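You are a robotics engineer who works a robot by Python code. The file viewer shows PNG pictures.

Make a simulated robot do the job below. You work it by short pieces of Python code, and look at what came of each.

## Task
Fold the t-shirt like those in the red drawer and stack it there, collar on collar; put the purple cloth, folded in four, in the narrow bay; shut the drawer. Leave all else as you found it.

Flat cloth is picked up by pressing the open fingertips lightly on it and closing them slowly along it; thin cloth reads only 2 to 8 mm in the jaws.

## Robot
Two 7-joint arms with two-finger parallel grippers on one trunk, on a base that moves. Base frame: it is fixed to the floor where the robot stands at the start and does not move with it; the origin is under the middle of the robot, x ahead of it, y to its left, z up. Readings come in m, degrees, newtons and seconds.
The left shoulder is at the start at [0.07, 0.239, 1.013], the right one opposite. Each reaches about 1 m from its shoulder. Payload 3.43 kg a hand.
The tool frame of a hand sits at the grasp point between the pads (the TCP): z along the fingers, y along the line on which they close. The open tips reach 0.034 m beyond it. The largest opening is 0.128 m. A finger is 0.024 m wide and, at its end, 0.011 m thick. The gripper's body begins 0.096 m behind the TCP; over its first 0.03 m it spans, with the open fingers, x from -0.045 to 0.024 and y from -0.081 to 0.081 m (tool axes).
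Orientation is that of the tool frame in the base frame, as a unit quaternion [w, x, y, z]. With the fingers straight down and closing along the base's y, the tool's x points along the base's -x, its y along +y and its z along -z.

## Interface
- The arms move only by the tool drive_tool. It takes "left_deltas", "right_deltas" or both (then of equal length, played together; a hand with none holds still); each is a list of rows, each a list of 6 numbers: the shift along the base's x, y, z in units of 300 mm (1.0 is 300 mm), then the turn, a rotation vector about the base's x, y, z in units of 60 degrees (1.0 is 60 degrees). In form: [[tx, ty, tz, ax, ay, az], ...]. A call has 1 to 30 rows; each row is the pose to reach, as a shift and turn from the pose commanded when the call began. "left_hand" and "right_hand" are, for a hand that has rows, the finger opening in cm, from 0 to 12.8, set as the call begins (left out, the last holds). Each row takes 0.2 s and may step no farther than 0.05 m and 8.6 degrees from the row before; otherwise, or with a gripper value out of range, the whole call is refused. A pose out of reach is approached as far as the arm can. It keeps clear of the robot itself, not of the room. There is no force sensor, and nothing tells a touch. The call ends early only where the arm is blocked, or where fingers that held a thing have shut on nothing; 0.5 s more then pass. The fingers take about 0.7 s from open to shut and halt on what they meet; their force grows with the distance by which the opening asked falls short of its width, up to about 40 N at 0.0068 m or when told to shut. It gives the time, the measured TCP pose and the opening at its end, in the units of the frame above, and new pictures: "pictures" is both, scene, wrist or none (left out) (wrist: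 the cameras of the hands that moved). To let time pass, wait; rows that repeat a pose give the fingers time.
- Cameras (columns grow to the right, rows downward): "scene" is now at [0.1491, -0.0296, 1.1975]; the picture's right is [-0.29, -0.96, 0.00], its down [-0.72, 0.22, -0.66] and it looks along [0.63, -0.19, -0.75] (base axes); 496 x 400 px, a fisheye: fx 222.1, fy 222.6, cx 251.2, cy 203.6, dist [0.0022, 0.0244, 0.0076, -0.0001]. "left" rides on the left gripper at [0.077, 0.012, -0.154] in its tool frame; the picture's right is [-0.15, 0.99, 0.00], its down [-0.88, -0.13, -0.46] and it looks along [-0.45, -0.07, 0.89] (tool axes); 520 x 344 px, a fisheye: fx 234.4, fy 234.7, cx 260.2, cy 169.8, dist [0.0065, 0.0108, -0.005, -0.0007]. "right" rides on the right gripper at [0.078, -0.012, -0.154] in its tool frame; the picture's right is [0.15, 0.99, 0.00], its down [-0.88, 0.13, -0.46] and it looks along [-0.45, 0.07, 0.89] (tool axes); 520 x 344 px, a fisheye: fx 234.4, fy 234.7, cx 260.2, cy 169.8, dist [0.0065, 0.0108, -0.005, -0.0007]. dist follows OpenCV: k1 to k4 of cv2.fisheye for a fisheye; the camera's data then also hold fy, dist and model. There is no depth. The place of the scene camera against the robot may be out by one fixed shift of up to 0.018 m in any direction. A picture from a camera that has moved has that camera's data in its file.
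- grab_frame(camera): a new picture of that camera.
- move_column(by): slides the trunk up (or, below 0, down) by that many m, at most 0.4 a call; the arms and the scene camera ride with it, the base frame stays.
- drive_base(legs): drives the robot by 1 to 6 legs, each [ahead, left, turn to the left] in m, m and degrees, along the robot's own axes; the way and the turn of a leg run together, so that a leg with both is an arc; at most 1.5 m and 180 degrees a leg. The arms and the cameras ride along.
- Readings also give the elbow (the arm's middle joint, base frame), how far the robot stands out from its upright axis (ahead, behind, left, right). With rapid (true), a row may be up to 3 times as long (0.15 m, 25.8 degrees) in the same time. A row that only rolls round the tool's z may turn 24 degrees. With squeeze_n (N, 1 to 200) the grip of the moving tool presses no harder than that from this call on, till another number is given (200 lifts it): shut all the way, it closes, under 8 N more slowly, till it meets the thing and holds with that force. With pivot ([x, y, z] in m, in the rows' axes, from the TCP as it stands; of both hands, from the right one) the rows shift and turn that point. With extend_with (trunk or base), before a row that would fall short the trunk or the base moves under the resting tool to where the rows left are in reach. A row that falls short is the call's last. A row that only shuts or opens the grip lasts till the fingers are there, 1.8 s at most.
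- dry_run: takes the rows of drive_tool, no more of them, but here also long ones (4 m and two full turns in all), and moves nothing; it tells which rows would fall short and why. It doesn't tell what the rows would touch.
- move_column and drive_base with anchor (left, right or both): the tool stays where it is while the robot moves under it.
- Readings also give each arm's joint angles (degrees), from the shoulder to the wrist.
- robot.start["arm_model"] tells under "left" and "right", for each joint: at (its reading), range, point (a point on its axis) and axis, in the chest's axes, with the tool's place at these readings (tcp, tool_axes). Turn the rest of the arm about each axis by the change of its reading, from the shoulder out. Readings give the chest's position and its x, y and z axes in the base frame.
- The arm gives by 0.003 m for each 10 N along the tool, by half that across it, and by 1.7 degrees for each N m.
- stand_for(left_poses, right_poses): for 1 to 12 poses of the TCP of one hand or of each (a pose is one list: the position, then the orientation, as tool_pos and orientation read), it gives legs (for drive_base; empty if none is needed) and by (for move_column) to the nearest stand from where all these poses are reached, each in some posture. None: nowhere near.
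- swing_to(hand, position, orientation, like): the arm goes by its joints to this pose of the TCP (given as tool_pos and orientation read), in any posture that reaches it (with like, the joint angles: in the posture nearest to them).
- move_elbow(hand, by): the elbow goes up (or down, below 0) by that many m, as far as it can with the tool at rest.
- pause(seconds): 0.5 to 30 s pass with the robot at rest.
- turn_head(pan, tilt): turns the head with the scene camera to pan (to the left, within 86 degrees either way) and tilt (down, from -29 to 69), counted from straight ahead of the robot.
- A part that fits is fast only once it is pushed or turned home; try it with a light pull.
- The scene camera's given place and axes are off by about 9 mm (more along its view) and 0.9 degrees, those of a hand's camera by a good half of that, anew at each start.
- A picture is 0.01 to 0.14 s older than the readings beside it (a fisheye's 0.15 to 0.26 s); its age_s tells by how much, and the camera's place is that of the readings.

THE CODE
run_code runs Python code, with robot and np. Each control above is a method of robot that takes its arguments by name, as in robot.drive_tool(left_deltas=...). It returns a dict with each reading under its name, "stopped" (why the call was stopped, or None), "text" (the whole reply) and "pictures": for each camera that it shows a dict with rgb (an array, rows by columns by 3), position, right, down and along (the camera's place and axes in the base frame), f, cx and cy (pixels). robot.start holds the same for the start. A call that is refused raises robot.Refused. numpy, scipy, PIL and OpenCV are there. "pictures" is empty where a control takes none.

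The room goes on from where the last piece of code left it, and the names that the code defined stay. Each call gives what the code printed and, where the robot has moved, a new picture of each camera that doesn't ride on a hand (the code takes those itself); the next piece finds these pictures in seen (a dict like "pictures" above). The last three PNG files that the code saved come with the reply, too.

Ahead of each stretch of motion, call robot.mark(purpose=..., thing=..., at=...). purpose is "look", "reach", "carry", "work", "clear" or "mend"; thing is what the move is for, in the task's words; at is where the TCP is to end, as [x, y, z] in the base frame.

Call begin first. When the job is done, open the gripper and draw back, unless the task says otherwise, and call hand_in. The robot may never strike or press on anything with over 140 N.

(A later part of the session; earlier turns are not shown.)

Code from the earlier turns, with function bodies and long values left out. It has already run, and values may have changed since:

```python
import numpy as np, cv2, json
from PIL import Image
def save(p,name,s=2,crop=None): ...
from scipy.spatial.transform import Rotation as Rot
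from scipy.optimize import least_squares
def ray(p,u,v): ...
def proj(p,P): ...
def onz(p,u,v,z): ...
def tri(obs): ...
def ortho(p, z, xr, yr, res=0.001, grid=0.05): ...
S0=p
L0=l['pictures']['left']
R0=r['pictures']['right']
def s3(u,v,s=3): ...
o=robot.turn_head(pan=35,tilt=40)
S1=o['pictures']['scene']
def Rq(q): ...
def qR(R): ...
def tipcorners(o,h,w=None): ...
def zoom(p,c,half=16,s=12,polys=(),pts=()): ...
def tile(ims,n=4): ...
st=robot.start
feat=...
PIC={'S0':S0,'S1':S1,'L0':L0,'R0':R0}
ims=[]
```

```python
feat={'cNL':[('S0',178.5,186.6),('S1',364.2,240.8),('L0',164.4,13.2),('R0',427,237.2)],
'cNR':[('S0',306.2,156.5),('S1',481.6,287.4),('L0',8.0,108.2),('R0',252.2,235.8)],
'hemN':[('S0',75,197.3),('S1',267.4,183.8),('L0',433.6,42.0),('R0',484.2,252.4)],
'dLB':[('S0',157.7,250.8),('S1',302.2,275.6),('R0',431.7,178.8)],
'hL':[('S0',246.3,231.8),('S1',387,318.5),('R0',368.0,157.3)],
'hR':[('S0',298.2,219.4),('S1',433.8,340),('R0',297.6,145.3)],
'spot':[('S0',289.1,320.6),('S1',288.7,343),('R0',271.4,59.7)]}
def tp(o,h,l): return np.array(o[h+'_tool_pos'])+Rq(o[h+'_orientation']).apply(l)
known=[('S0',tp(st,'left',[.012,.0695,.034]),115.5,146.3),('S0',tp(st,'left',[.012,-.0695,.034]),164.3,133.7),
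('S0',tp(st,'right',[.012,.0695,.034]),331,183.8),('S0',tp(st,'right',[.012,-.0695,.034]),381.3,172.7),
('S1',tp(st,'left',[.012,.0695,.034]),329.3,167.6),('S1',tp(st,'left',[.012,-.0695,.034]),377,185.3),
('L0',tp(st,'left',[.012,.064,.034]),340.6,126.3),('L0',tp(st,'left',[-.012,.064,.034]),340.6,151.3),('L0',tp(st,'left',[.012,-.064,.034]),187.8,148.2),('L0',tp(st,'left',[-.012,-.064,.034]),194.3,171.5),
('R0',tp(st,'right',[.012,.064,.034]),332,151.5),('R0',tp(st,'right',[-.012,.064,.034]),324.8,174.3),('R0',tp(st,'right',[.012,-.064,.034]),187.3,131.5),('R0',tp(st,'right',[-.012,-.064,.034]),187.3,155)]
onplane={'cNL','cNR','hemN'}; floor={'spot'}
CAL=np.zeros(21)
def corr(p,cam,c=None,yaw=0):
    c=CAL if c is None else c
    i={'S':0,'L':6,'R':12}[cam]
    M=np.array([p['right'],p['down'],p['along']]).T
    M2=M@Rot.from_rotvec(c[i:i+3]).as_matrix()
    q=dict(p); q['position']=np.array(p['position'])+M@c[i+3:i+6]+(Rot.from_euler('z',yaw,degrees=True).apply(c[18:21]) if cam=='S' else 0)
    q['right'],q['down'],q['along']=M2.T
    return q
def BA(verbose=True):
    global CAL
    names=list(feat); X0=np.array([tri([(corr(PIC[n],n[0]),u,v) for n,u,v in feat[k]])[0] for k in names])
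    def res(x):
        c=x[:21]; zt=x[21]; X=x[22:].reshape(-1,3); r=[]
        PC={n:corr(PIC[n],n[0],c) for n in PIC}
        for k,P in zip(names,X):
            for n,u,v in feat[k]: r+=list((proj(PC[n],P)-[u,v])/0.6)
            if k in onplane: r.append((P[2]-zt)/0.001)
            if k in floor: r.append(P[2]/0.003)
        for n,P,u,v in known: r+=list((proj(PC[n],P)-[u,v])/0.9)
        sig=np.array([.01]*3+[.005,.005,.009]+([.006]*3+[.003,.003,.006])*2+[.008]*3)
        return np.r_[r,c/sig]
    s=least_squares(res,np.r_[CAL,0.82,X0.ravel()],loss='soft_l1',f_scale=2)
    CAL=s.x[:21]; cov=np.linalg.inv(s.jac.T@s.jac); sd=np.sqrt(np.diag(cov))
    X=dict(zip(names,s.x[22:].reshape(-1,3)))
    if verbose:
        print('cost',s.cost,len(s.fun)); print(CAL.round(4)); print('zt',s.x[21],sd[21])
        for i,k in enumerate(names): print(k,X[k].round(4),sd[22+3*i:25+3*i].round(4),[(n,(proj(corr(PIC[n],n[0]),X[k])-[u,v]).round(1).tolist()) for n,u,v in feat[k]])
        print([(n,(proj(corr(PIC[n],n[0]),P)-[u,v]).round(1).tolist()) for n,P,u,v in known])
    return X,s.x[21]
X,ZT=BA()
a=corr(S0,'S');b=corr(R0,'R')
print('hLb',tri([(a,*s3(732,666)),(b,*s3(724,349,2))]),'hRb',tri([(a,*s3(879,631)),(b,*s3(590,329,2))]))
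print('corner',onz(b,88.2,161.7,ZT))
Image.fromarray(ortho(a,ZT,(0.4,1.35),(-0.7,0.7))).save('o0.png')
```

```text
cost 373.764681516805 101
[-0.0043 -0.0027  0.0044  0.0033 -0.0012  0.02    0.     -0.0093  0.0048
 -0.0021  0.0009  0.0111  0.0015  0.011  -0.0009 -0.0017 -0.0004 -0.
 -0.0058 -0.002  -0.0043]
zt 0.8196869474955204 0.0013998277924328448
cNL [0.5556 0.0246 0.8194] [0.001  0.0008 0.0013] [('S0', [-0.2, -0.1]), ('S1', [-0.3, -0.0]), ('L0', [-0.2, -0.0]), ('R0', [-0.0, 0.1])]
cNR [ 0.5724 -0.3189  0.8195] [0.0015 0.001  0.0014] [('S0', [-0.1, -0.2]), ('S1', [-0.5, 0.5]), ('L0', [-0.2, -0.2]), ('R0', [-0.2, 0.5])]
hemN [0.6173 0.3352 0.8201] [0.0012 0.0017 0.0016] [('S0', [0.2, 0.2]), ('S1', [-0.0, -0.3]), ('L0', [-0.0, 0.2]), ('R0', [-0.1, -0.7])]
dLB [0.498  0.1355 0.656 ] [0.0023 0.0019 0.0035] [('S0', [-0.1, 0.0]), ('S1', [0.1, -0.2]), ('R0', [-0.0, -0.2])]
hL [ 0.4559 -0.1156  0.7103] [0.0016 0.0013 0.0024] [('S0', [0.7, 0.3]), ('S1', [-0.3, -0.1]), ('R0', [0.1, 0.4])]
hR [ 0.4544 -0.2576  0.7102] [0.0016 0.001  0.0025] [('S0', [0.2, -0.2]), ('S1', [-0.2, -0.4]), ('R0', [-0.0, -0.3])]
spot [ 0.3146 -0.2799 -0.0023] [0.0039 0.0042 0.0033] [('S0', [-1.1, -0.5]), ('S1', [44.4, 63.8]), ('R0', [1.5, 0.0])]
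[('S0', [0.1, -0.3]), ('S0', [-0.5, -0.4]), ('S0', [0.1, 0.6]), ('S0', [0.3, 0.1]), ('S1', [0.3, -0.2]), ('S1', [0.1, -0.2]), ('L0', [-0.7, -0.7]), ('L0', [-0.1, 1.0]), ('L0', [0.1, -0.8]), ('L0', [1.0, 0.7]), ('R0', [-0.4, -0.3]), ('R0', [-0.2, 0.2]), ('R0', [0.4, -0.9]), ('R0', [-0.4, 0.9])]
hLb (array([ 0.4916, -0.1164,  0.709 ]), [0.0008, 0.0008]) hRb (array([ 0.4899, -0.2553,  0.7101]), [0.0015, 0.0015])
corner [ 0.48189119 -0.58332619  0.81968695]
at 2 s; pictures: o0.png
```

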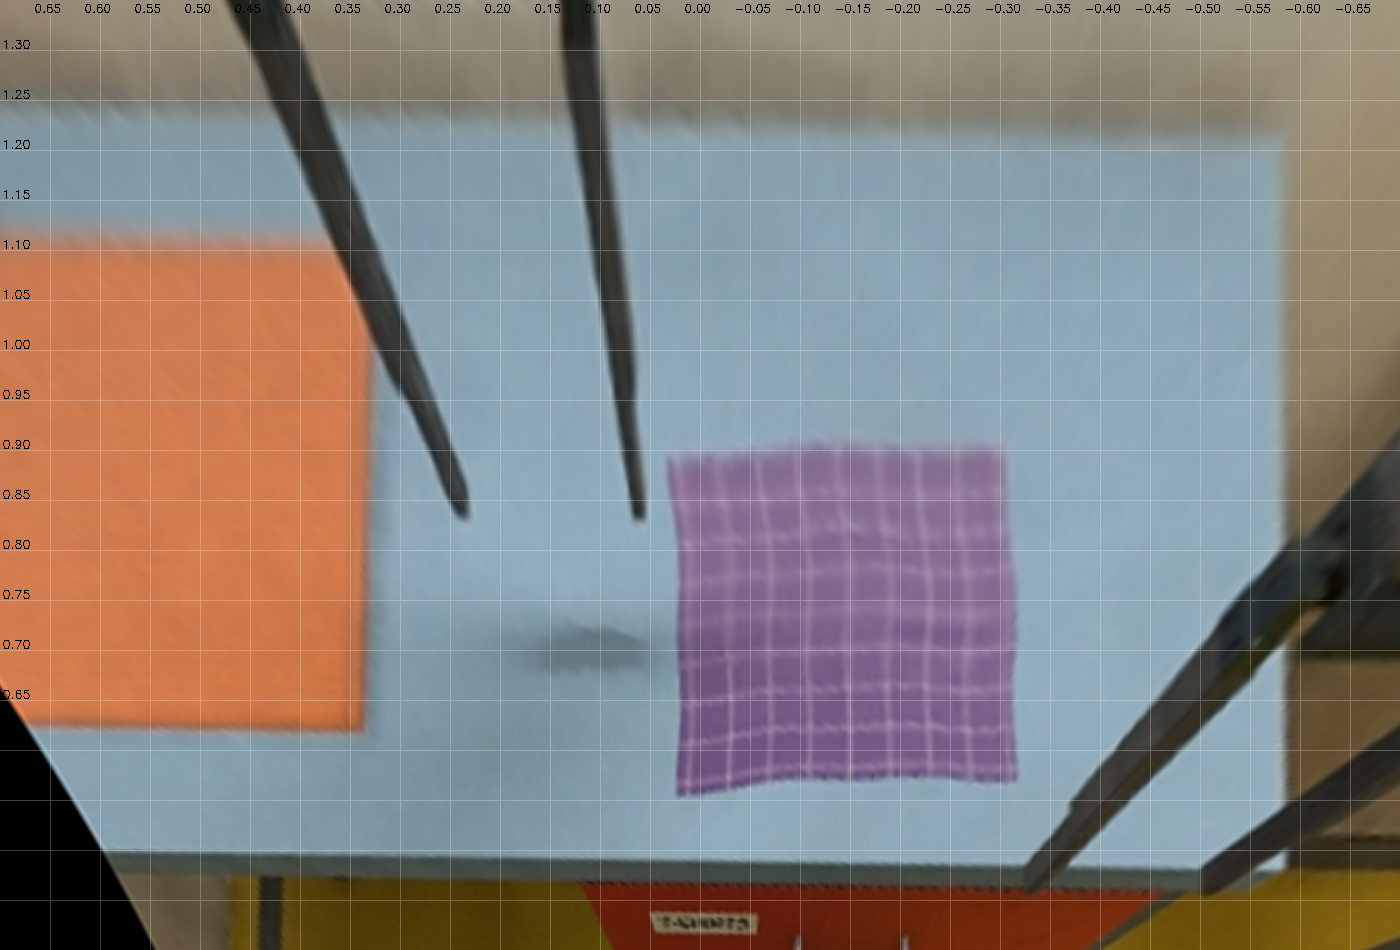

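```python
feat['spot']=[f for f in feat['spot'] if f[0]!='S1']
X,ZT=BA()
AM=st['arm_model']
def fk(h,q):
    m=AM[h]; R=np.eye(3); t=np.zeros(3); pts=[]
    for i in range(7):
        pnt=np.array(m['point'][i]); pts.append(R@pnt+t)
        Ri=Rot.from_rotvec(np.array(m['axis'][i])/np.linalg.norm(m['axis'][i])*np.radians(q[i]-m['at'][i])).as_matrix()
        t=R@(pnt-Ri@pnt)+t; R=R@Ri
    return R@np.array(m['tcp'])+t, Rot.from_matrix(R@np.array(m['tool_axes']).T), np.array(pts)
def ik(h,P,R,q0,chest,margin=3):
    rg=np.array(AM[h]['range']); lo=rg[:,0]+margin; hi=rg[:,1]-margin
    q0=np.clip(q0,lo+.01,hi-.01)
    def f(q):
        p,r,_=fk(h,q); return np.r_[(p+chest-P)*1000,(r*R.inv()).as_rotvec()*300,(q-q0)*0.01]
    s=least_squares(f,q0,bounds=(lo,hi)); return s.x,np.linalg.norm(s.fun[:3]),np.degrees(np.linalg.norm(s.fun[3:6])/300)
DOWN=Rot.from_quat([0,1,0,0])
def ori(yaw=0,tilt=0,az=0):
    # fingers down, yawed about z, then the tips leaned by tilt toward azimuth az
    ax=np.array([np.sin(np.radians(az)),-np.cos(np.radians(az)),0])
    return Rot.from_rotvec(ax*np.radians(tilt))*Rot.from_euler('z',yaw,degrees=True)*DOWN
print(ori(0,60,0).apply([0,0,1]))
for yaw in(90,-90):
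  for tilt in (50,65):
    for base in([-0.2,0,0.0],[-0.2,0.0,0.15],[-0.15,0.15,0.15]):
        q=np.array(st['right_joint angles']); chest=np.array([0.004+base[0],base[1],1.013+base[2]]); print(yaw,tilt,base)
        for x in(0.45,0.25,0.08):
            q,e,ea=ik('right',np.array([x,-.187,.715]),ori(yaw,tilt,0),q,chest); print('   ',x,q.round(),round(e,1),round(ea,1),(fk('right',q)[2][[3,5]]+chest).round(2).tolist())
```

```text
cost 13.67085359427651 99
[ 0.0049 -0.002   0.0028  0.0032  0.0009  0.0174 -0.0012 -0.0087  0.0042
 -0.0022  0.0007  0.0114 -0.0006  0.0066 -0.0027 -0.0008 -0.0008 -0.0004
 -0.0059 -0.0018 -0.0084]
zt 0.8189383230209197 0.0013624512874384099
cNL [0.5559 0.0245 0.8187] [0.001  0.0008 0.0013] [('S0', [-0.1, -0.1]), ('S1', [-0.3, 0.0]), ('L0', [-0.2, -0.0]), ('R0', [0.0, 0.1])]
cNR [ 0.5733 -0.3192  0.8188] [0.0014 0.001  0.0014] [('S0', [-0.2, 0.1]), ('S1', [-0.1, 0.2]), ('L0', [-0.1, -0.1]), ('R0', [-0.1, 0.2])]
hemN [0.6174 0.3354 0.8193] [0.0012 0.0017 0.0015] [('S0', [0.1, -0.1]), ('S1', [-0.1, 0.2]), ('L0', [-0.0, 0.2]), ('R0', [0.3, -0.5])]
dLB [0.4997 0.1356 0.6537] [0.0023 0.0019 0.0034] [('S0', [-0.3, 0.0]), ('S1', [0.2, 0.2]), ('R0', [-0.1, 0.0])]
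hL [ 0.457  -0.1157  0.7085] [0.0016 0.0012 0.0024] [('S0', [0.5, 0.5]), ('S1', [-0.1, 0.0]), ('R0', [0.1, 0.5])]
hR [ 0.4558 -0.258   0.708 ] [0.0016 0.001  0.0025] [('S0', [-0.1, 0.1]), ('S1', [0.1, -0.4]), ('R0', [-0.0, -0.2])]
spot [ 0.3173 -0.2891 -0.0005] [0.0037 0.0031 0.003 ] [('S0', [0.2, -0.3]), ('R0', [0.3, -0.1])]
[('S0', [0.3, -0.5]), ('S0', [-0.3, -0.4]), ('S0', [0.1, 0.1]), ('S0', [0.2, -0.1]), ('S1', [0.2, -0.0]), ('S1', [-0.0, -0.1]), ('L0', [-0.6, -0.8]), ('L0', [-0.0, 1.0]), ('L0', [-0.0, -0.9]), ('L0', [0.8, 0.6]), ('R0', [-0.5, -0.3]), ('R0', [-0.2, 0.2]), ('R0', [0.6, -0.9]), ('R0', [-0.2, 0.7])]
[ 0.8660254  0.        -0.5      ]
90 50 [-0.2, 0, 0.0]
    0.45 [  98.   36. -127.  123. -158.   70. -156.] 0.0 0.0 [[0.23, -0.47, 1.04], [0.27, -0.19, 0.87]]
    0.25 [  98.   20. -144.  141. -161.   92. -127.] 70.9 4.0 [[0.28, -0.36, 1.05], [0.13, -0.15, 0.83]]
    0.08 [  86.  -20. -144.  141. -123.  112.  -88.] 135.0 17.7 [[0.26, -0.07, 0.96], [-0.02, -0.03, 0.79]]
90 50 [-0.2, 0.0, 0.15]
    0.45 [  92.   20. -144.  108. -161.   63. -138.] 13.2 6.1 [[0.28, -0.37, 1.15], [0.29, -0.16, 0.89]]
    0.25 [  83.   15. -144.  135. -161.  100. -124.] 31.5 10.1 [[0.28, -0.33, 1.09], [0.09, -0.13, 0.9]]
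    0.08 [  69.   10. -144.  141. -161.  112. -119.] 69.2 15.2 [[0.26, -0.3, 0.99], [-0.01, -0.12, 0.89]]
90 50 [-0.15, 0.15, 0.15]
    0.45 [  84.   53. -126.  114. -161.   53. -169.] 25.5 11.4 [[0.19, -0.42, 1.12], [0.32, -0.17, 0.92]]
    0.25 [  78.   64. -123.  141. -161.   73. -169.] 58.1 20.5 [[0.12, -0.46, 1.1], [0.17, -0.16, 0.96]]
    0.08 [  72.   69. -128.  141. -161.   66. -169.] 116.6 32.1 [[0.08, -0.48, 1.09], [0.12, -0.19, 0.92]]
90 65 [-0.2, 0, 0.0]
    0.45 [ 106.   20. -144.  124. -161.   80. -132.] 20.8 8.1 [[0.27, -0.36, 1.1], [0.25, -0.15, 0.85]]
    0.25 [  93.   11. -144.  141. -161.  112. -119.] 65.6 9.1 [[0.3, -0.3, 1.01], [0.1, -0.12, 0.81]]
    0.08 [  91.  -20. -144.  141. -122.  112.  -86.] 139.4 21.5 [[0.27, -0.07, 0.99], [-0.0, -0.03, 0.8]]
90 65 [-0.2, 0.0, 0.15]
    0.45 [  89.   13. -144.  107. -161.   80. -131.] 34.7 14.5 [[0.29, -0.32, 1.13], [0.27, -0.11, 0.86]]
    0.25 [  79.    9. -144.  131. -161.  112. -119.] 50.9 16.0 [[0.28, -0.29, 1.06], [0.08, -0.1, 0.87]]
    0.08 [  73.    9. -144.  141. -161.  112. -117.] 95.2 25.1 [[0.27, -0.29, 1.02], [0.01, -0.11, 0.89]]
90 65 [-0.15, 0.15, 0.15]
    0.45 [  84.   53. -122.  115. -161.   58. -169.] 53.2 23.7 [[0.2, -0.41, 1.12], [0.33, -0.16, 0.93]]
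    0.25 [  77.   63. -118.  141. -161.   77. -169.] 89.8 31.8 [[0.13, -0.46, 1.1], [0.18, -0.15, 0.97]]
    0.08 [  70.   70. -122.  141. -161.   69. -169.] 146.5 43.0 [[0.08, -0.48, 1.09], [0.14, -0.19, 0.94]]
-90 50 [-0.2, 0, 0.0]
    0.45 [  64.   44.  -83.  123. -161.   82.   -8.] 0.0 0.0 [[0.17, -0.51, 0.87], [0.27, -0.19, 0.87]]
    0.25 [  98.   20. -144.  141. -161.   92.   53.] 71.0 4.1 [[0.28, -0.36, 1.05], [0.13, -0.15, 0.83]]
    0.08 [  86.  -20. -144.  141. -123.  112.   92.] 135.1 17.7 [[0.26, -0.07, 0.96], [-0.02, -0.03, 0.79]]
-90 50 [-0.2, 0.0, 0.15]
    0.45 [  92.   20. -144.  108. -161.   63.   42.] 13.2 6.1 [[0.28, -0.37, 1.15], [0.29, -0.16, 0.89]]
    0.25 [  83.   15. -144.  135. -161.  100.   56.] 31.5 10.1 [[0.28, -0.33, 1.09], [0.09, -0.13, 0.9]]
    0.08 [  69.   10. -144.  141. -161.  112.   61.] 69.2 15.2 [[0.26, -0.3, 0.99], [-0.01, -0.12, 0.89]]
-90 50 [-0.15, 0.15, 0.15]
    0.45 [  -0.   14.    7.  115. -161.   66.  -92.] 6.7 3.0 [[-0.05, -0.19, 0.75], [0.27, -0.21, 0.87]]
    0.25 [ -29.    7.   16.  138. -161.   61.  -96.] 0.0 0.0 [[-0.25, -0.15, 0.78], [0.07, -0.19, 0.87]]
    0.08 [ -62.   12.   14.  141. -161.   30.  -90.] 10.2 1.3 [[-0.43, -0.18, 0.94], [-0.1, -0.19, 0.85]]
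-90 65 [-0.2, 0, 0.0]
    0.45 [ 106.   20. -144.  124. -161.   80.   48.] 20.8 8.1 [[0.27, -0.36, 1.1], [0.25, -0.15, 0.85]]
    0.25 [  93.   11. -144.  141. -161.  112.   61.] 65.6 9.1 [[0.3, -0.3, 1.01], [0.1, -0.12, 0.81]]
    0.08 [  91.  -20. -144.  141. -122.  112.   94.] 139.5 21.5 [[0.27, -0.07, 0.99], [-0.0, -0.03, 0.8]]
-90 65 [-0.2, 0.0, 0.15]
    0.45 [   1.  -20.   17.  106. -161.   42. -130.] 13.9 5.7 [[-0.09, -0.1, 0.76], [0.23, -0.22, 0.79]]
    0.25 [ -28.  -20.    8.  130. -161.   38. -125.] 6.4 2.2 [[-0.29, -0.1, 0.79], [0.03, -0.2, 0.81]]
    0.08 [ -56.  -15.   -0.  137. -156.   18. -126.] 0.0 0.0 [[-0.46, -0.13, 0.9], [-0.13, -0.19, 0.81]]
-90 65 [-0.15, 0.15, 0.15]
    0.45 [  -5.    3.   13.  113. -161.   45. -105.] 0.0 0.0 [[-0.09, -0.12, 0.74], [0.24, -0.19, 0.81]]
    0.25 [ -35.    4.   16.  132. -153.   35. -106.] 0.0 0.0 [[-0.3, -0.13, 0.79], [0.04, -0.19, 0.81]]
    0.08 [ -63.    6.   15.  134. -126.   11. -129.] 0.0 0.0 [[-0.44, -0.14, 0.94], [-0.13, -0.19, 0.81]]
at 2 s; pictures: none, as the robot has not moved
```

```python
from scipy.spatial.transform import Slerp
def track(h,q,P0,R0,P1,R1,chest,n=8):
    sl=Slerp([0,1],Rot.concatenate([R0,R1])); worst=0
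    for s in np.linspace(0,1,n+1)[1:]:
        q,e,ea=ik(h,P0+(P1-P0)*s,sl(s),q,chest); worst=max(worst,e,ea)
    return q,worst
for yaw in(90,-90):
  for tilt in (30,):
    for base in([-0.32,0.05,0.1],[-0.25,0.2,0.1],[-0.2,0.25,0.1],[-0.1,0.4,0.05]):
        q=np.array(st['right_joint angles']); chest=np.array([0.004+base[0],base[1],1.013+base[2]]); print(yaw,tilt,base)
        P,R,_=fk('right',q); P=P+chest
        for x in(0.45,0.25,0.15,0.05):
            P1=np.array([x,-.187,.72]);R1=ori(yaw,tilt,0)
            q,e=track('right',q,P,R,P1,R1,chest,5); P,R=P1,R1; print('   ',x,q.round(),round(e,1),(fk('right',q)[2][[3,5]]+chest).round(2).tolist())
```

```text
90 30 [-0.32, 0.05, 0.1]
    0.45 [ 100.   24. -144.   89. -131.   32. -169.] 10.4 [[0.15, -0.35, 1.16], [0.31, -0.18, 0.91]]
    0.25 [ 101.   37. -142.  124. -148.   54. -155.] 4.2 [[0.1, -0.43, 1.16], [0.13, -0.19, 0.92]]
    0.15 [  97.   40. -143.  139. -158.   69. -147.] 0.0 [[0.09, -0.45, 1.13], [0.03, -0.19, 0.92]]
    0.05 [  64.   53. -112.  141. -161.   82. -169.] 62.0 [[-0.0, -0.51, 0.98], [-0.01, -0.19, 0.89]]
90 30 [-0.25, 0.2, 0.1]
    0.45 [ 100.   45. -144.  100. -148.   33. -169.] 16.4 [[0.13, -0.33, 1.15], [0.3, -0.17, 0.9]]
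    0.25 [  99.   64. -144.  131. -160.   54. -169.] 14.9 [[0.03, -0.42, 1.12], [0.12, -0.17, 0.91]]
    0.15 [  96.   70. -144.  141. -161.   63. -169.] 24.6 [[-0.01, -0.43, 1.11], [0.06, -0.16, 0.92]]
    0.05 [  90.   73. -144.  141. -161.   61. -169.] 76.3 [[-0.03, -0.44, 1.09], [0.03, -0.17, 0.9]]
90 30 [-0.2, 0.25, 0.1]
    0.45 [ 100.   55. -144.  105. -155.   34. -169.] 22.0 [[0.13, -0.33, 1.13], [0.3, -0.17, 0.89]]
    0.25 [  98.   70. -144.  134. -161.   58. -169.] 36.0 [[0.04, -0.38, 1.11], [0.14, -0.13, 0.91]]
    0.15 [  94.   74. -144.  141. -161.   64. -169.] 55.1 [[0.01, -0.4, 1.1], [0.09, -0.13, 0.91]]
    0.05 [  87.   78. -144.  141. -161.   63. -169.] 97.0 [[-0.02, -0.4, 1.08], [0.05, -0.14, 0.89]]
90 30 [-0.1, 0.4, 0.05]
    0.45 [ 102.   73. -144.  109. -161.   35. -169.] 79.8 [[0.12, -0.24, 1.07], [0.33, -0.11, 0.84]]
    0.25 [  98.   83. -144.  139. -161.   71. -169.] 121.1 [[0.04, -0.26, 1.05], [0.19, -0.01, 0.87]]
    0.15 [  92.   86. -144.  141. -161.   73. -169.] 142.3 [[0.02, -0.26, 1.04], [0.15, -0.02, 0.85]]
    0.05 [  83.   90. -144.  141. -161.   73. -169.] 165.6 [[-0.01, -0.27, 1.04], [0.1, -0.03, 0.83]]
-90 30 [-0.32, 0.05, 0.1]
    0.45 [  78.   36. -101.   85. -126.   55.  -26.] 0.0 [[0.11, -0.41, 1.03], [0.33, -0.19, 0.92]]
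    0.25 [  73.   50. -103.  124. -145.   71.   -3.] 0.0 [[0.04, -0.5, 1.02], [0.13, -0.19, 0.92]]
    0.15 [  68.   54. -105.  139. -154.   81.    6.] 0.0 [[0.01, -0.51, 1.0], [0.03, -0.19, 0.92]]
    0.05 [  27.   52.  -66.  141. -161.   91.  -15.] 62.0 [[-0.11, -0.51, 0.87], [-0.01, -0.19, 0.89]]
-90 30 [-0.25, 0.2, 0.1]
    0.45 [  79.   56. -104.   96. -126.   48.  -33.] 0.0 [[0.08, -0.37, 1.06], [0.33, -0.19, 0.92]]
    0.25 [  72.   74. -106.  130. -147.   57.  -14.] 0.0 [[-0.04, -0.44, 1.06], [0.13, -0.19, 0.92]]
    0.15 [  60.   83. -102.  141. -159.   59.  -10.] 6.4 [[-0.11, -0.46, 1.07], [0.04, -0.19, 0.92]]
    0.05 [ -63.   74.   15.  141. -161.   47.  -28.] 49.9 [[-0.26, -0.45, 1.04], [-0.05, -0.24, 0.89]]
-90 30 [-0.2, 0.25, 0.1]
    0.45 [  80.   64. -107.  102. -127.   46.  -34.] 0.0 [[0.08, -0.36, 1.07], [0.33, -0.19, 0.92]]
    0.25 [  72.   85. -110.  132. -150.   51.  -18.] 0.0 [[-0.07, -0.41, 1.08], [0.13, -0.19, 0.92]]
    0.15 [  87.   96. -134.  141. -161.   49.  -17.] 7.6 [[-0.15, -0.42, 1.09], [0.04, -0.19, 0.92]]
    0.05 [  91.  116. -143.  141. -161.   36.  -36.] 34.2 [[-0.3, -0.38, 1.09], [-0.06, -0.23, 0.9]]
-90 30 [-0.1, 0.4, 0.05]
    0.45 [  96.   86. -119.  105. -111.   40.  -60.] 0.0 [[0.03, -0.26, 1.05], [0.33, -0.19, 0.92]]
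    0.25 [  92.  114. -117.  127. -118.   42.  -68.] 0.0 [[-0.18, -0.24, 1.04], [0.13, -0.19, 0.92]]
    0.15 [  85.  128. -116.  132. -114.   37.  -80.] 0.0 [[-0.27, -0.19, 1.07], [0.03, -0.19, 0.92]]
    0.05 [  76.  140. -119.  132. -104.   26.  -99.] 0.0 [[-0.34, -0.13, 1.12], [-0.07, -0.19, 0.92]]
at 2 s; pictures: none, as the robot has not moved
```

```python
LAST={}
def upd(o):
    global LAST
    LAST=o; return o
def brief(o):
    print('t',o['t'],'stopped',o['stopped'],'base',o['robot x, y, heading'],'chest',o['chest position'])
    for h in('left','right'): print(' ',h,o[h+'_tool_pos'],o[h+'_orientation'],'w',o[h+'_gripper_width'],o[h+'_joint angles'])
robot.mark(purpose="reach",thing="red drawer handle",at=[0.449,-0.187,0.72])
o=robot.drive_base(legs=[[-0.28,0.15,0]]); brief(o)
o=robot.move_column(by=0.10)
o=upd(robot.turn_head(pan=-25,tilt=48)); brief(o)
S2=o['pictures']['scene']; 
a=corr(S2,'S')
for k in('cNL','cNR','hL','hR','dLB'): print(k,proj(a,X[k]).round(1))
ims=[zoom(a,proj(a,X[k]),half=12,s=10,pts=[proj(a,X[k])]) for k in('cNL','cNR','hL','hR','dLB','hemN')]
Image.fromarray(tile(ims,6)).save('f.png')
save(S2,'s2.png',2)
```

```text
t 4.1 stopped None base [-0.2805, 0.1507, 0.2] chest [-0.2768, 0.1484, 1.0132]
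  left [0.4214, 0.2611, 0.9306] [0.0, -0.001, 1.0, 0.001] w 0.128 [104.5, 20.2, -91.0, 72.0, 101.6, -97.9, 52.6]
  right [0.1207, -0.1848, 0.9328] [-0.001, -0.001, 1.0, 0.001] w 0.128 [122.5, 67.9, -98.1, 132.9, -66.2, 97.7, -114.2]
t 7.9 stopped None base [-0.2805, 0.1508, 0.2] chest [-0.2759, 0.1481, 1.1131]
  left [0.422, 0.2607, 1.0303] [-0.001, 0.0, 1.0, 0.001] w 0.128 [104.5, 20.2, -91.0, 72.0, 101.6, -97.9, 52.6]
  right [0.1216, -0.1853, 1.0323] [-0.001, -0.001, 1.0, 0.001] w 0.128 [122.4, 67.9, -98.1, 132.9, -66.2, 97.7, -114.3]
cNL [190.  154.4]
cNR [270.6 131.1]
hL [236.8 181.6]
hR [269.9 171.7]
dLB [174.5 204.5]
at 8 s; pictures: scene, f.png, s2.png
```

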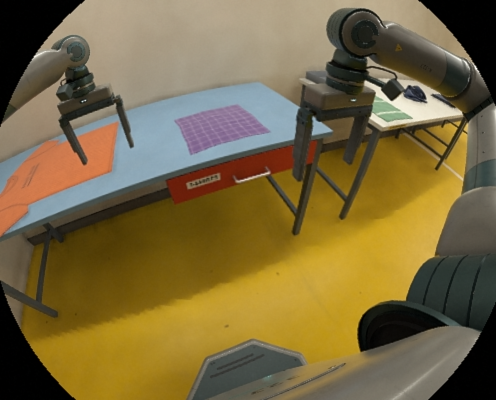

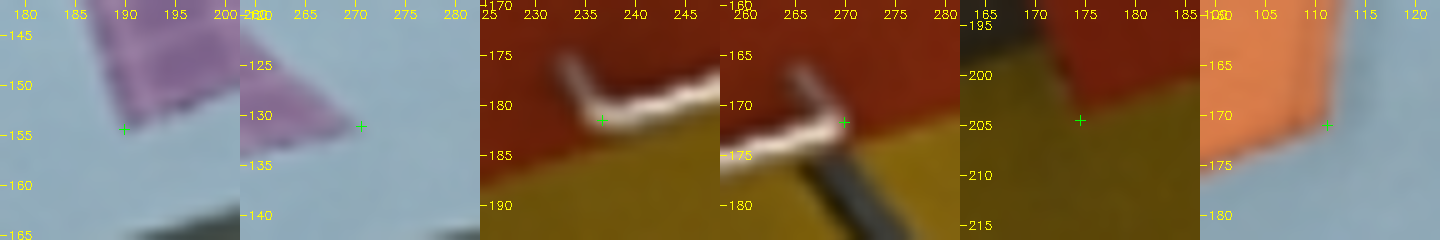

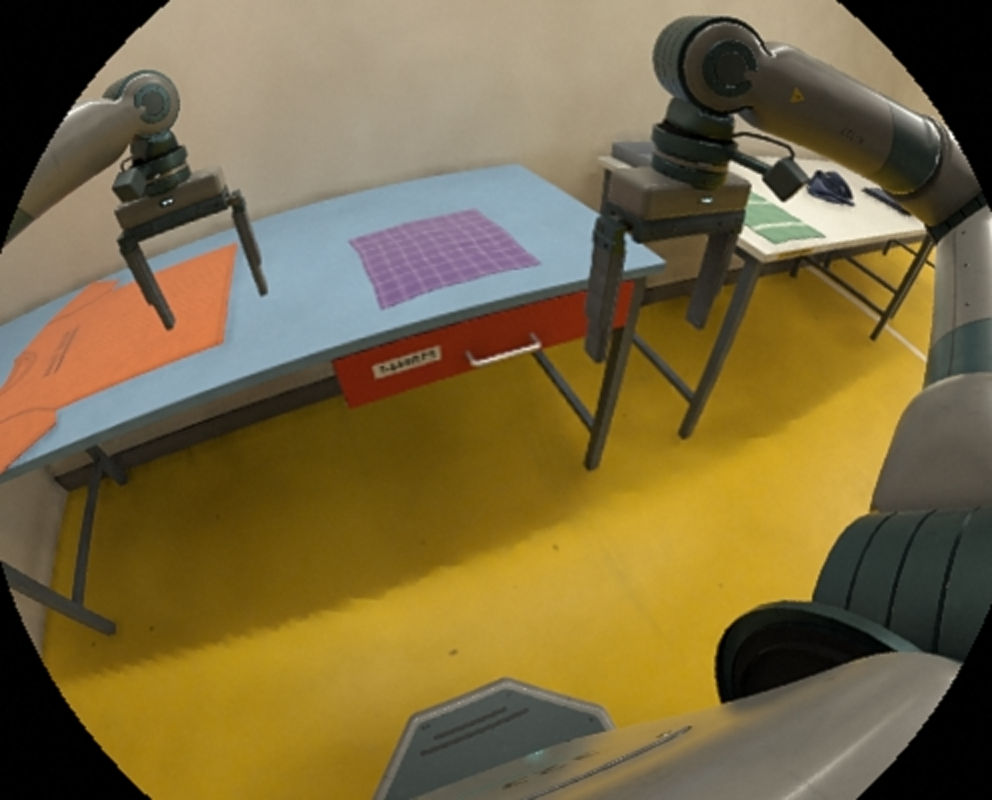

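```python
from scipy.interpolate import PchipInterpolator, CubicSpline
CMD={}
def sync(o,hs=('left','right')):
    for h in hs: CMD[h]=(np.array(o[h+'_tool_pos']),Rq(o[h+'_orientation']))
sync(LAST)
def curve(h,wps,smooth=True,N=400):
    P=[CMD[h][0]]+[np.array(w[0],float) for w in wps]; R=[CMD[h][1]]
    for w in wps: R.append(R[-1] if w[1] is None else w[1])
    return P,R
def plan(W,v=0.2,w=38,n=None,ease=True,smooth=True):
    # W: {hand:[(P,R),...]} with the same number of waypoints for each hand
    C={h:curve(h,W[h]) for h in W}; m=len(next(iter(W.values())))
    d=[max(max(np.linalg.norm(C[h][0][i+1]-C[h][0][i])/v,np.degrees((C[h][1][i+1]*C[h][1][i].inv()).magnitude())/w) for h in W)+1e-4 for i in range(m)]
    T=np.r_[0,np.cumsum(d)]
    fP={h:(PchipInterpolator(T,np.array(C[h][0])) if smooth and m>1 else (lambda t,h=h:np.stack([np.interp(t,T,np.array(C[h][0])[:,k]) for k in range(3)],-1))) for h in W}
    fR={h:Slerp(T,Rot.concatenate(C[h][1])) for h in W}
    tt=np.linspace(0,T[-1],600)
    ds=np.max([np.maximum(np.linalg.norm(np.diff(fP[h](tt),axis=0),axis=1)/v,np.degrees((fR[h](tt[1:])*fR[h](tt[:-1]).inv()).magnitude())/w) for h in W],0)+1e-9
    S=np.r_[0,np.cumsum(ds)]
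    if n is None: n=max(2,int(np.ceil(S[-1]/0.2+(1.2 if ease else 0))))
    st_=np.ones(n)
    if ease and n>=4: st_[0]=0.55; st_[-1]=0.35; st_[-2]=0.8
    t=np.clip(np.interp(np.cumsum(st_)/st_.sum()*S[-1],S,tt),0,T[-1])
    return {h:[(fP[h](np.array([x]))[0],fR[h](x)) for x in t] for h in W}
def rows(h,poses):
    P0,R0_=CMD[h]
    return [list(map(float,np.r_[(P-P0)/0.3,(R*R0_.inv()).as_rotvec()/np.radians(60)])) for P,R in poses]
def dry(PL):
    n=len(next(iter(PL.values()))); idx=np.unique(np.linspace(0,n-1,min(n,30)).round().astype(int))
    o=robot.dry_run(**{h+'_deltas':rows(h,[PL[h][i] for i in idx]) for h in PL}); print('DRY',n,o['text']); return o
def run(PL,grip={},pictures=None,quiet=False,**kw):
    n=len(next(iter(PL.values())))
    for i in range(0,n,30):
        a={h+'_deltas':rows(h,PL[h][i:i+30]) for h in PL}
        if i==0: a.update({h+'_hand':g for h,g in grip.items()})
        if pictures and i+30>=n: a['pictures']=pictures
        o=upd(robot.drive_tool(**a,**kw))
        if o['stopped']:
            print('STOPPED',o['stopped'],o['text']); sync(o,list(PL)); return o
        for h in PL: CMD[h]=PL[h][i:i+30][-1]
    if not quiet:
        for h in PL: print(h,'pos',o[h+'_tool_pos'],'err mm',((np.array(o[h+'_tool_pos'])-CMD[h][0])*1000).round(1),'ang',np.degrees((Rq(o[h+'_orientation'])*CMD[h][1].inv()).as_rotvec()).round(1),'w',o[h+'_gripper_width'],'q',o[h+'_joint angles'],'chest z',o['chest position'][2])
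    return o
def hold(hs,n=1): return {h:[CMD[h]]*n for h in hs}
def grab(c):
    return corr(robot.grab_frame(camera=c)['pictures'][c],c[0].upper(),yaw=LAST['robot x, y, heading'][2])
def rawgrab(c): return robot.grab_frame(camera=c)['pictures'][c]
HC=np.array([0.4565,-0.187,0.708]); RH=ori(-90.6,32,-0.6); fz=RH.apply([0,0,1])
pre=HC-fz*0.085
PL=plan({'right':[(pre,RH)]})
dry(PL)
```

```text
DRY 14 every row is in reach
at 8 s; pictures: scene
```

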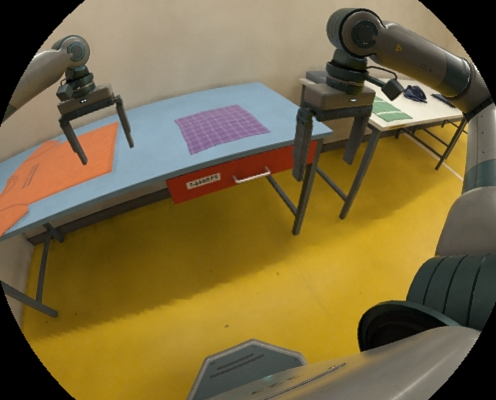

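```python
robot.mark(purpose="reach",thing="red drawer handle",at=list(HC-fz*0.014))
o=run(PL,grip={'right':3.2})
R1=rawgrab('right'); S3=rawgrab('scene'); PIC['R1']=R1; PIC['S2']=S2
a=corr(R1,'R'); im=cv2.resize(R1['rgb'],None,fx=3,fy=3,interpolation=cv2.INTER_CUBIC)
for k in('hL','hR','dLB'):
    u=(proj(a,X[k])+.5)*3-.5; cv2.drawMarker(im,tuple(int(t) for t in u),(0,255,0),cv2.MARKER_CROSS,14,1); print(k,proj(a,X[k]))
for T in tipcorners(o,'right'): cv2.polylines(im,[((proj(a,T)+.5)*3-.5).astype(np.int32)],True,(0,255,255),1)
Image.fromarray(im).save('r1.png')
```

```text
right pos [0.4104, -0.185, 0.7815] err mm [-1.1  1.5  1.4] ang [-0.2 -0.   0.1] w 0.032 q [86.8, 54.5, -105.8, 106.4, -128.4, 56.8, -22.6] chest z 1.1119
hL [271.05061324  68.78397868]
hR [250.83199339 189.67762126]
dLB [301.49225691 -96.59798105]
at 12 s; pictures: scene, r1.png
```

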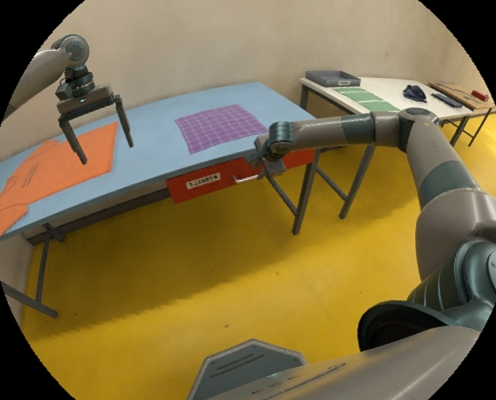

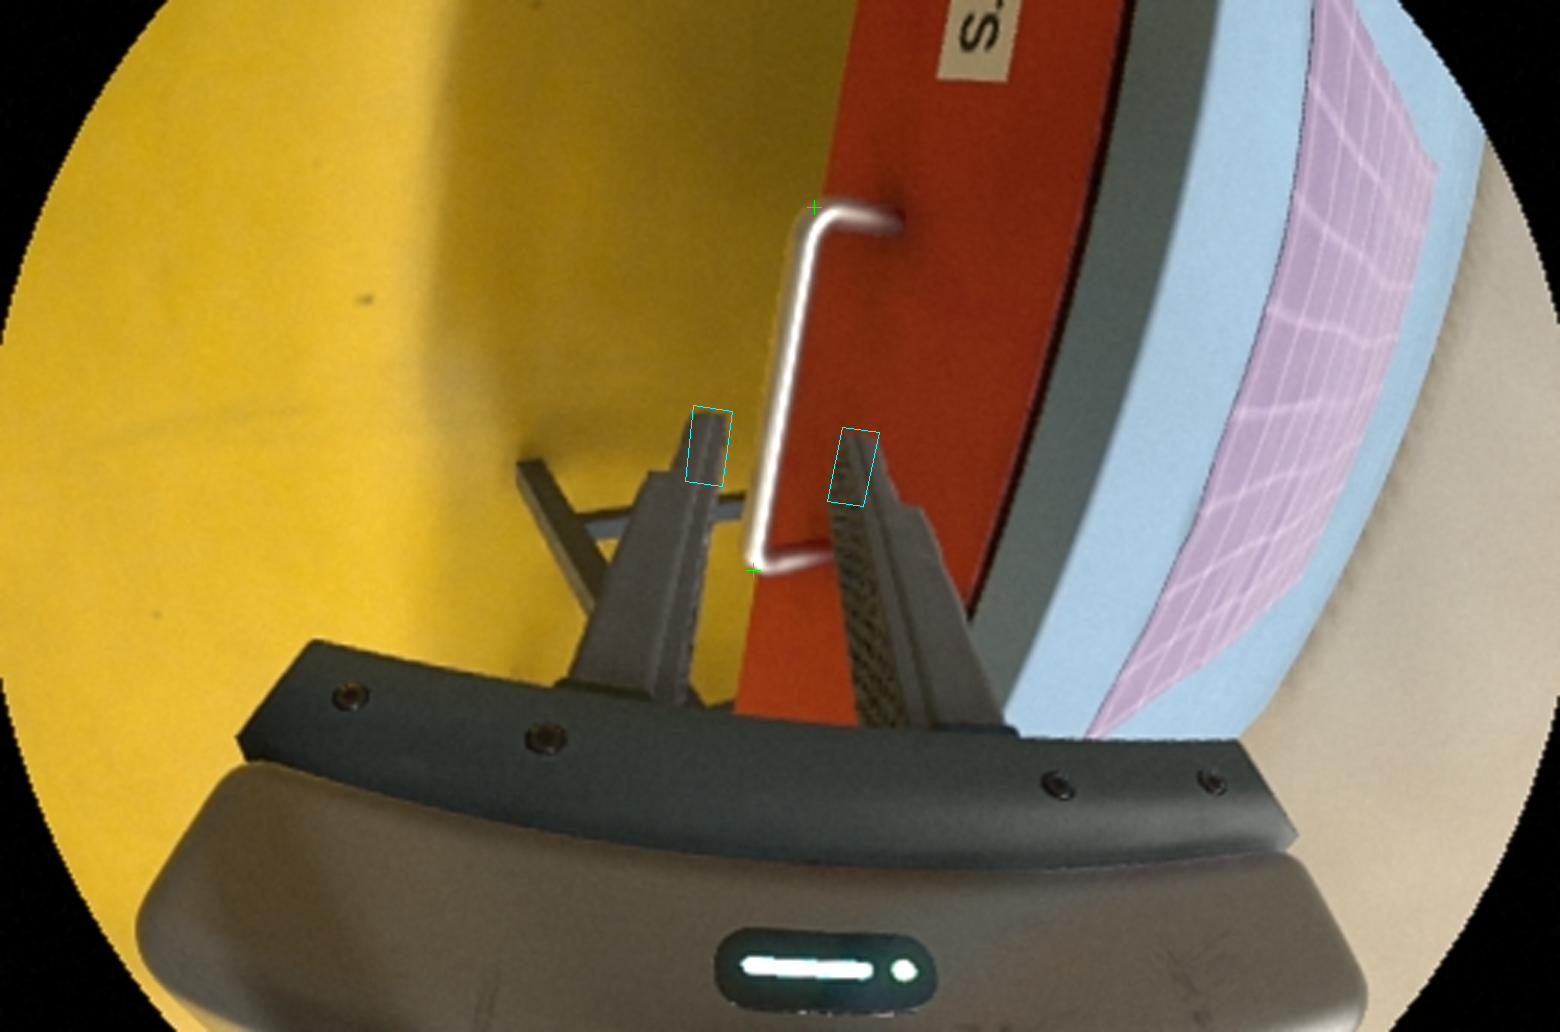

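```python
a=corr(R1,'R');b=corr(R0,'R');c=corr(S0,'S')
print(tri([(a,*s3(900,222)),(b,*s3(724,349,2)),(c,*s3(732,666))]))
print('bar',tri([(a,*s3(818,208)),(b,368,157.3),(c,246.3,231.8)]),tri([(a,*s3(755,570)),(b,297.6,145.3),(c,298.2,219.4)]))
G=HC+np.array([0.0005,0,0])-fz*0.015
print('outer tip',G+RH.apply([0,0.027,0.034]),G+RH.apply([0,-0.027,0.034]))
PL=plan({'right':[(G,RH)]},v=0.1)
o=run(PL)
o=run(hold(['right']),grip={'right':0},pictures='wrist')
save(o['pictures']['right'],'r.png',2)
```

```text
(array([ 0.4926, -0.1168,  0.7096]), [0.0018, 0.0004, 0.0016])
bar (array([ 0.4576, -0.1155,  0.7088]), [0.0007, 0.0016, 0.0011]) (array([ 0.4561, -0.2579,  0.7084]), [0.0003, 0.0001, 0.0003])
outer tip [ 0.48996396 -0.18734521  0.70619491] [ 0.44417187 -0.18686566  0.67757927]
right pos [0.4477, -0.1852, 0.7221] err mm [-1.4  1.7  1.4] ang [-0.1  0.1  0.1] w 0.032 q [80.9, 49.3, -105.7, 95.2, -130.2, 50.4, -24.5] chest z 1.1119
right pos [0.4474, -0.1853, 0.7218] err mm [-1.7  1.6  1.1] ang [-0.2  0.2  0.2] w 0.0117 q [80.8, 49.3, -105.7, 95.2, -130.1, 50.4, -24.6] chest z 1.1119
at 14 s; pictures: scene, r.png
```

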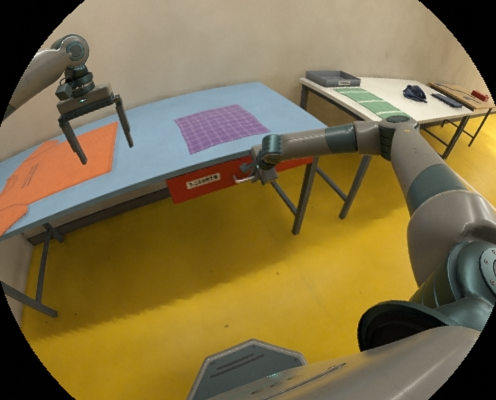

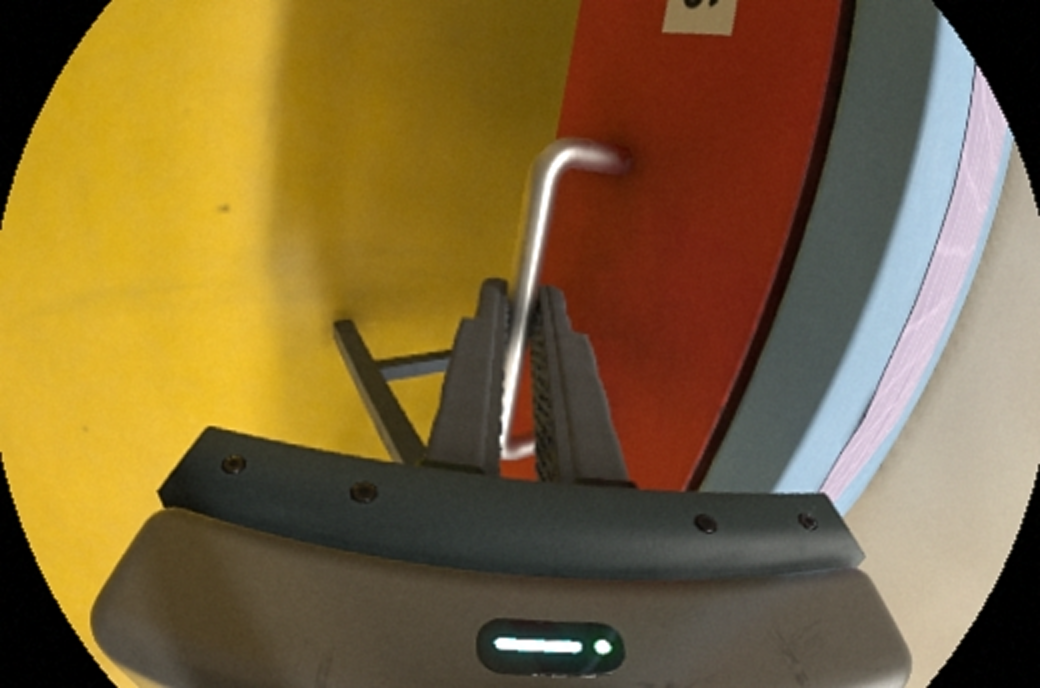

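```python
DD=np.array([-1,0.010,0]);
robot.mark(purpose="work",thing="red drawer",at=list(G+DD*0.28))
PL=plan({'right':[(G+DD*0.28,RH)]},v=0.13)
dry(PL)
o=run(PL)
S4=grab('scene'); R2=grab('right')
save(S4,'s.png',5,crop=(130,90,400,300)); save(R2,'r.png',2)
```

```text
DRY 12 every row is in reach
right pos [0.1689, -0.1818, 0.7219] err mm [-0.2  2.3  1.2] ang [-0.2 -0.4  0.2] w 0.0117 q [69.9, 70.2, -110.3, 141.5, -160.7, 69.5, 0.2] chest z 1.1131
at 17 s; pictures: scene, s.png, r.png
```

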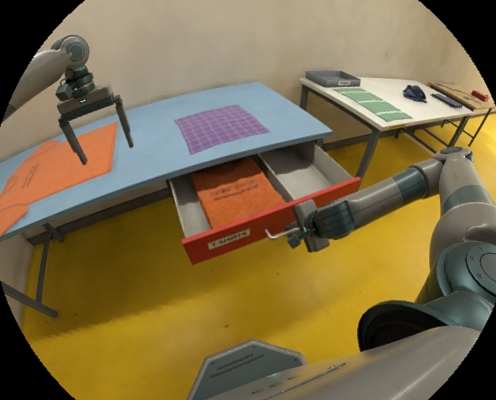

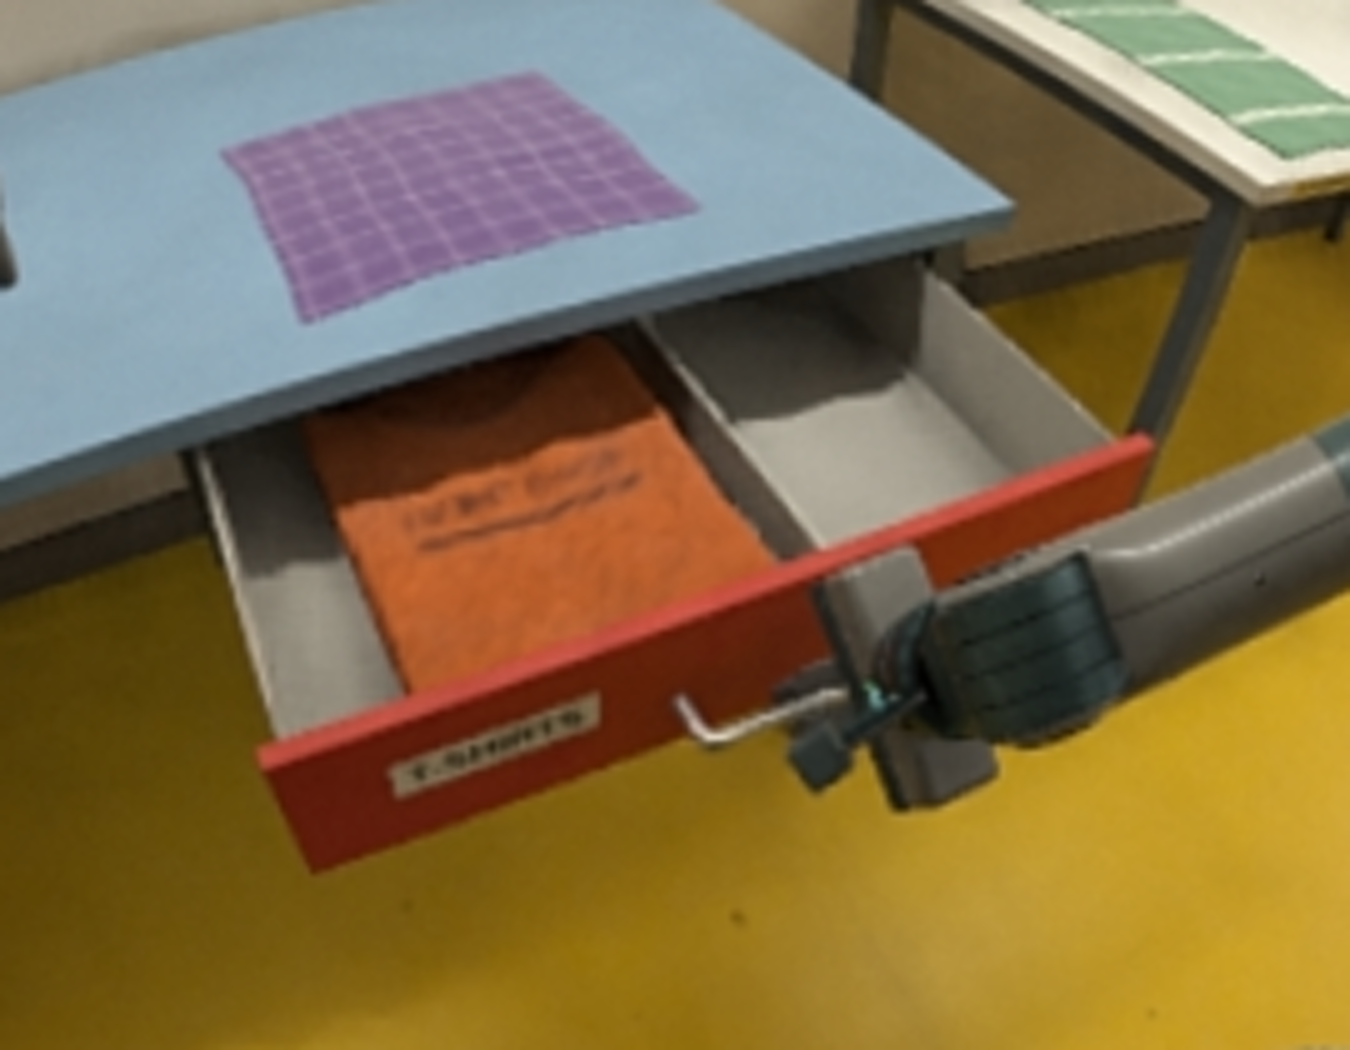

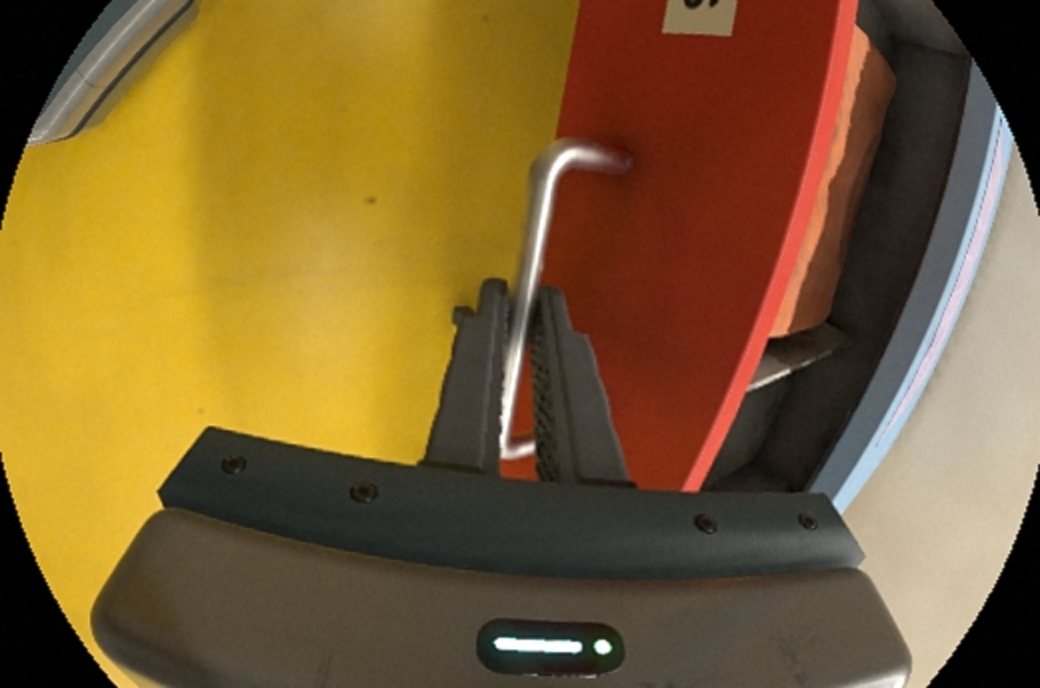

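```python
print('stack far right',tri([(S4,130+s3(603,337,5)[0],90+s3(603,337,5)[1]),(R2,*s3(829,319,2))]))
print('front top L', onz(S4,130+s3(263,768,5)[0],90+s3(263,768,5)[1],0.78), onz(S4,130+s3(1152,445,5)[0],90+s3(1152,445,5)[1],0.78))
Image.fromarray(ortho(S4,0.70,(0.1,0.8),(-0.6,0.25))).save('o.png')
save(R2,'r.png',5,crop=(330,0,520,260))
for d in (0.05,0.1,0.15):
    dry({'right':[(G+DD*(0.28+d),RH)]})
```

```text
stack far right (array([ 0.583 , -0.2294,  0.705 ]), [0.0002, 0.0002])
front top L [0.22278931 0.13806781 0.78      ] [ 0.21593015 -0.50540505  0.78      ]
DRY 1 right hand would fall short: row 1 (row 1: joint 4, 5 at its end (1 is at the shoulder); short by 0.028 m and 0.0 degrees; the last pose is in reach with the trunk moved by 0.05 m; with extend_with the robot looks for a place from which the rows are in reach)
DRY 1 right hand would fall short: row 1 (row 1: joint 4, 5 at its end (1 is at the shoulder); short by 0.077 m and 0.0 degrees; the last pose is in reach with the trunk moved by 0.1 m; with extend_with the robot looks for a place from which the rows are in reach)
DRY 1 right hand would fall short: row 1 (row 1: joint 4, 5 at its end (1 is at the shoulder); short by 0.128 m and 0.0 degrees; the last pose is in reach with the trunk moved by 0.1 m; with extend_with the robot looks for a place from which the rows are in reach)
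at 17 s; pictures: scene, o.png, r.png
```

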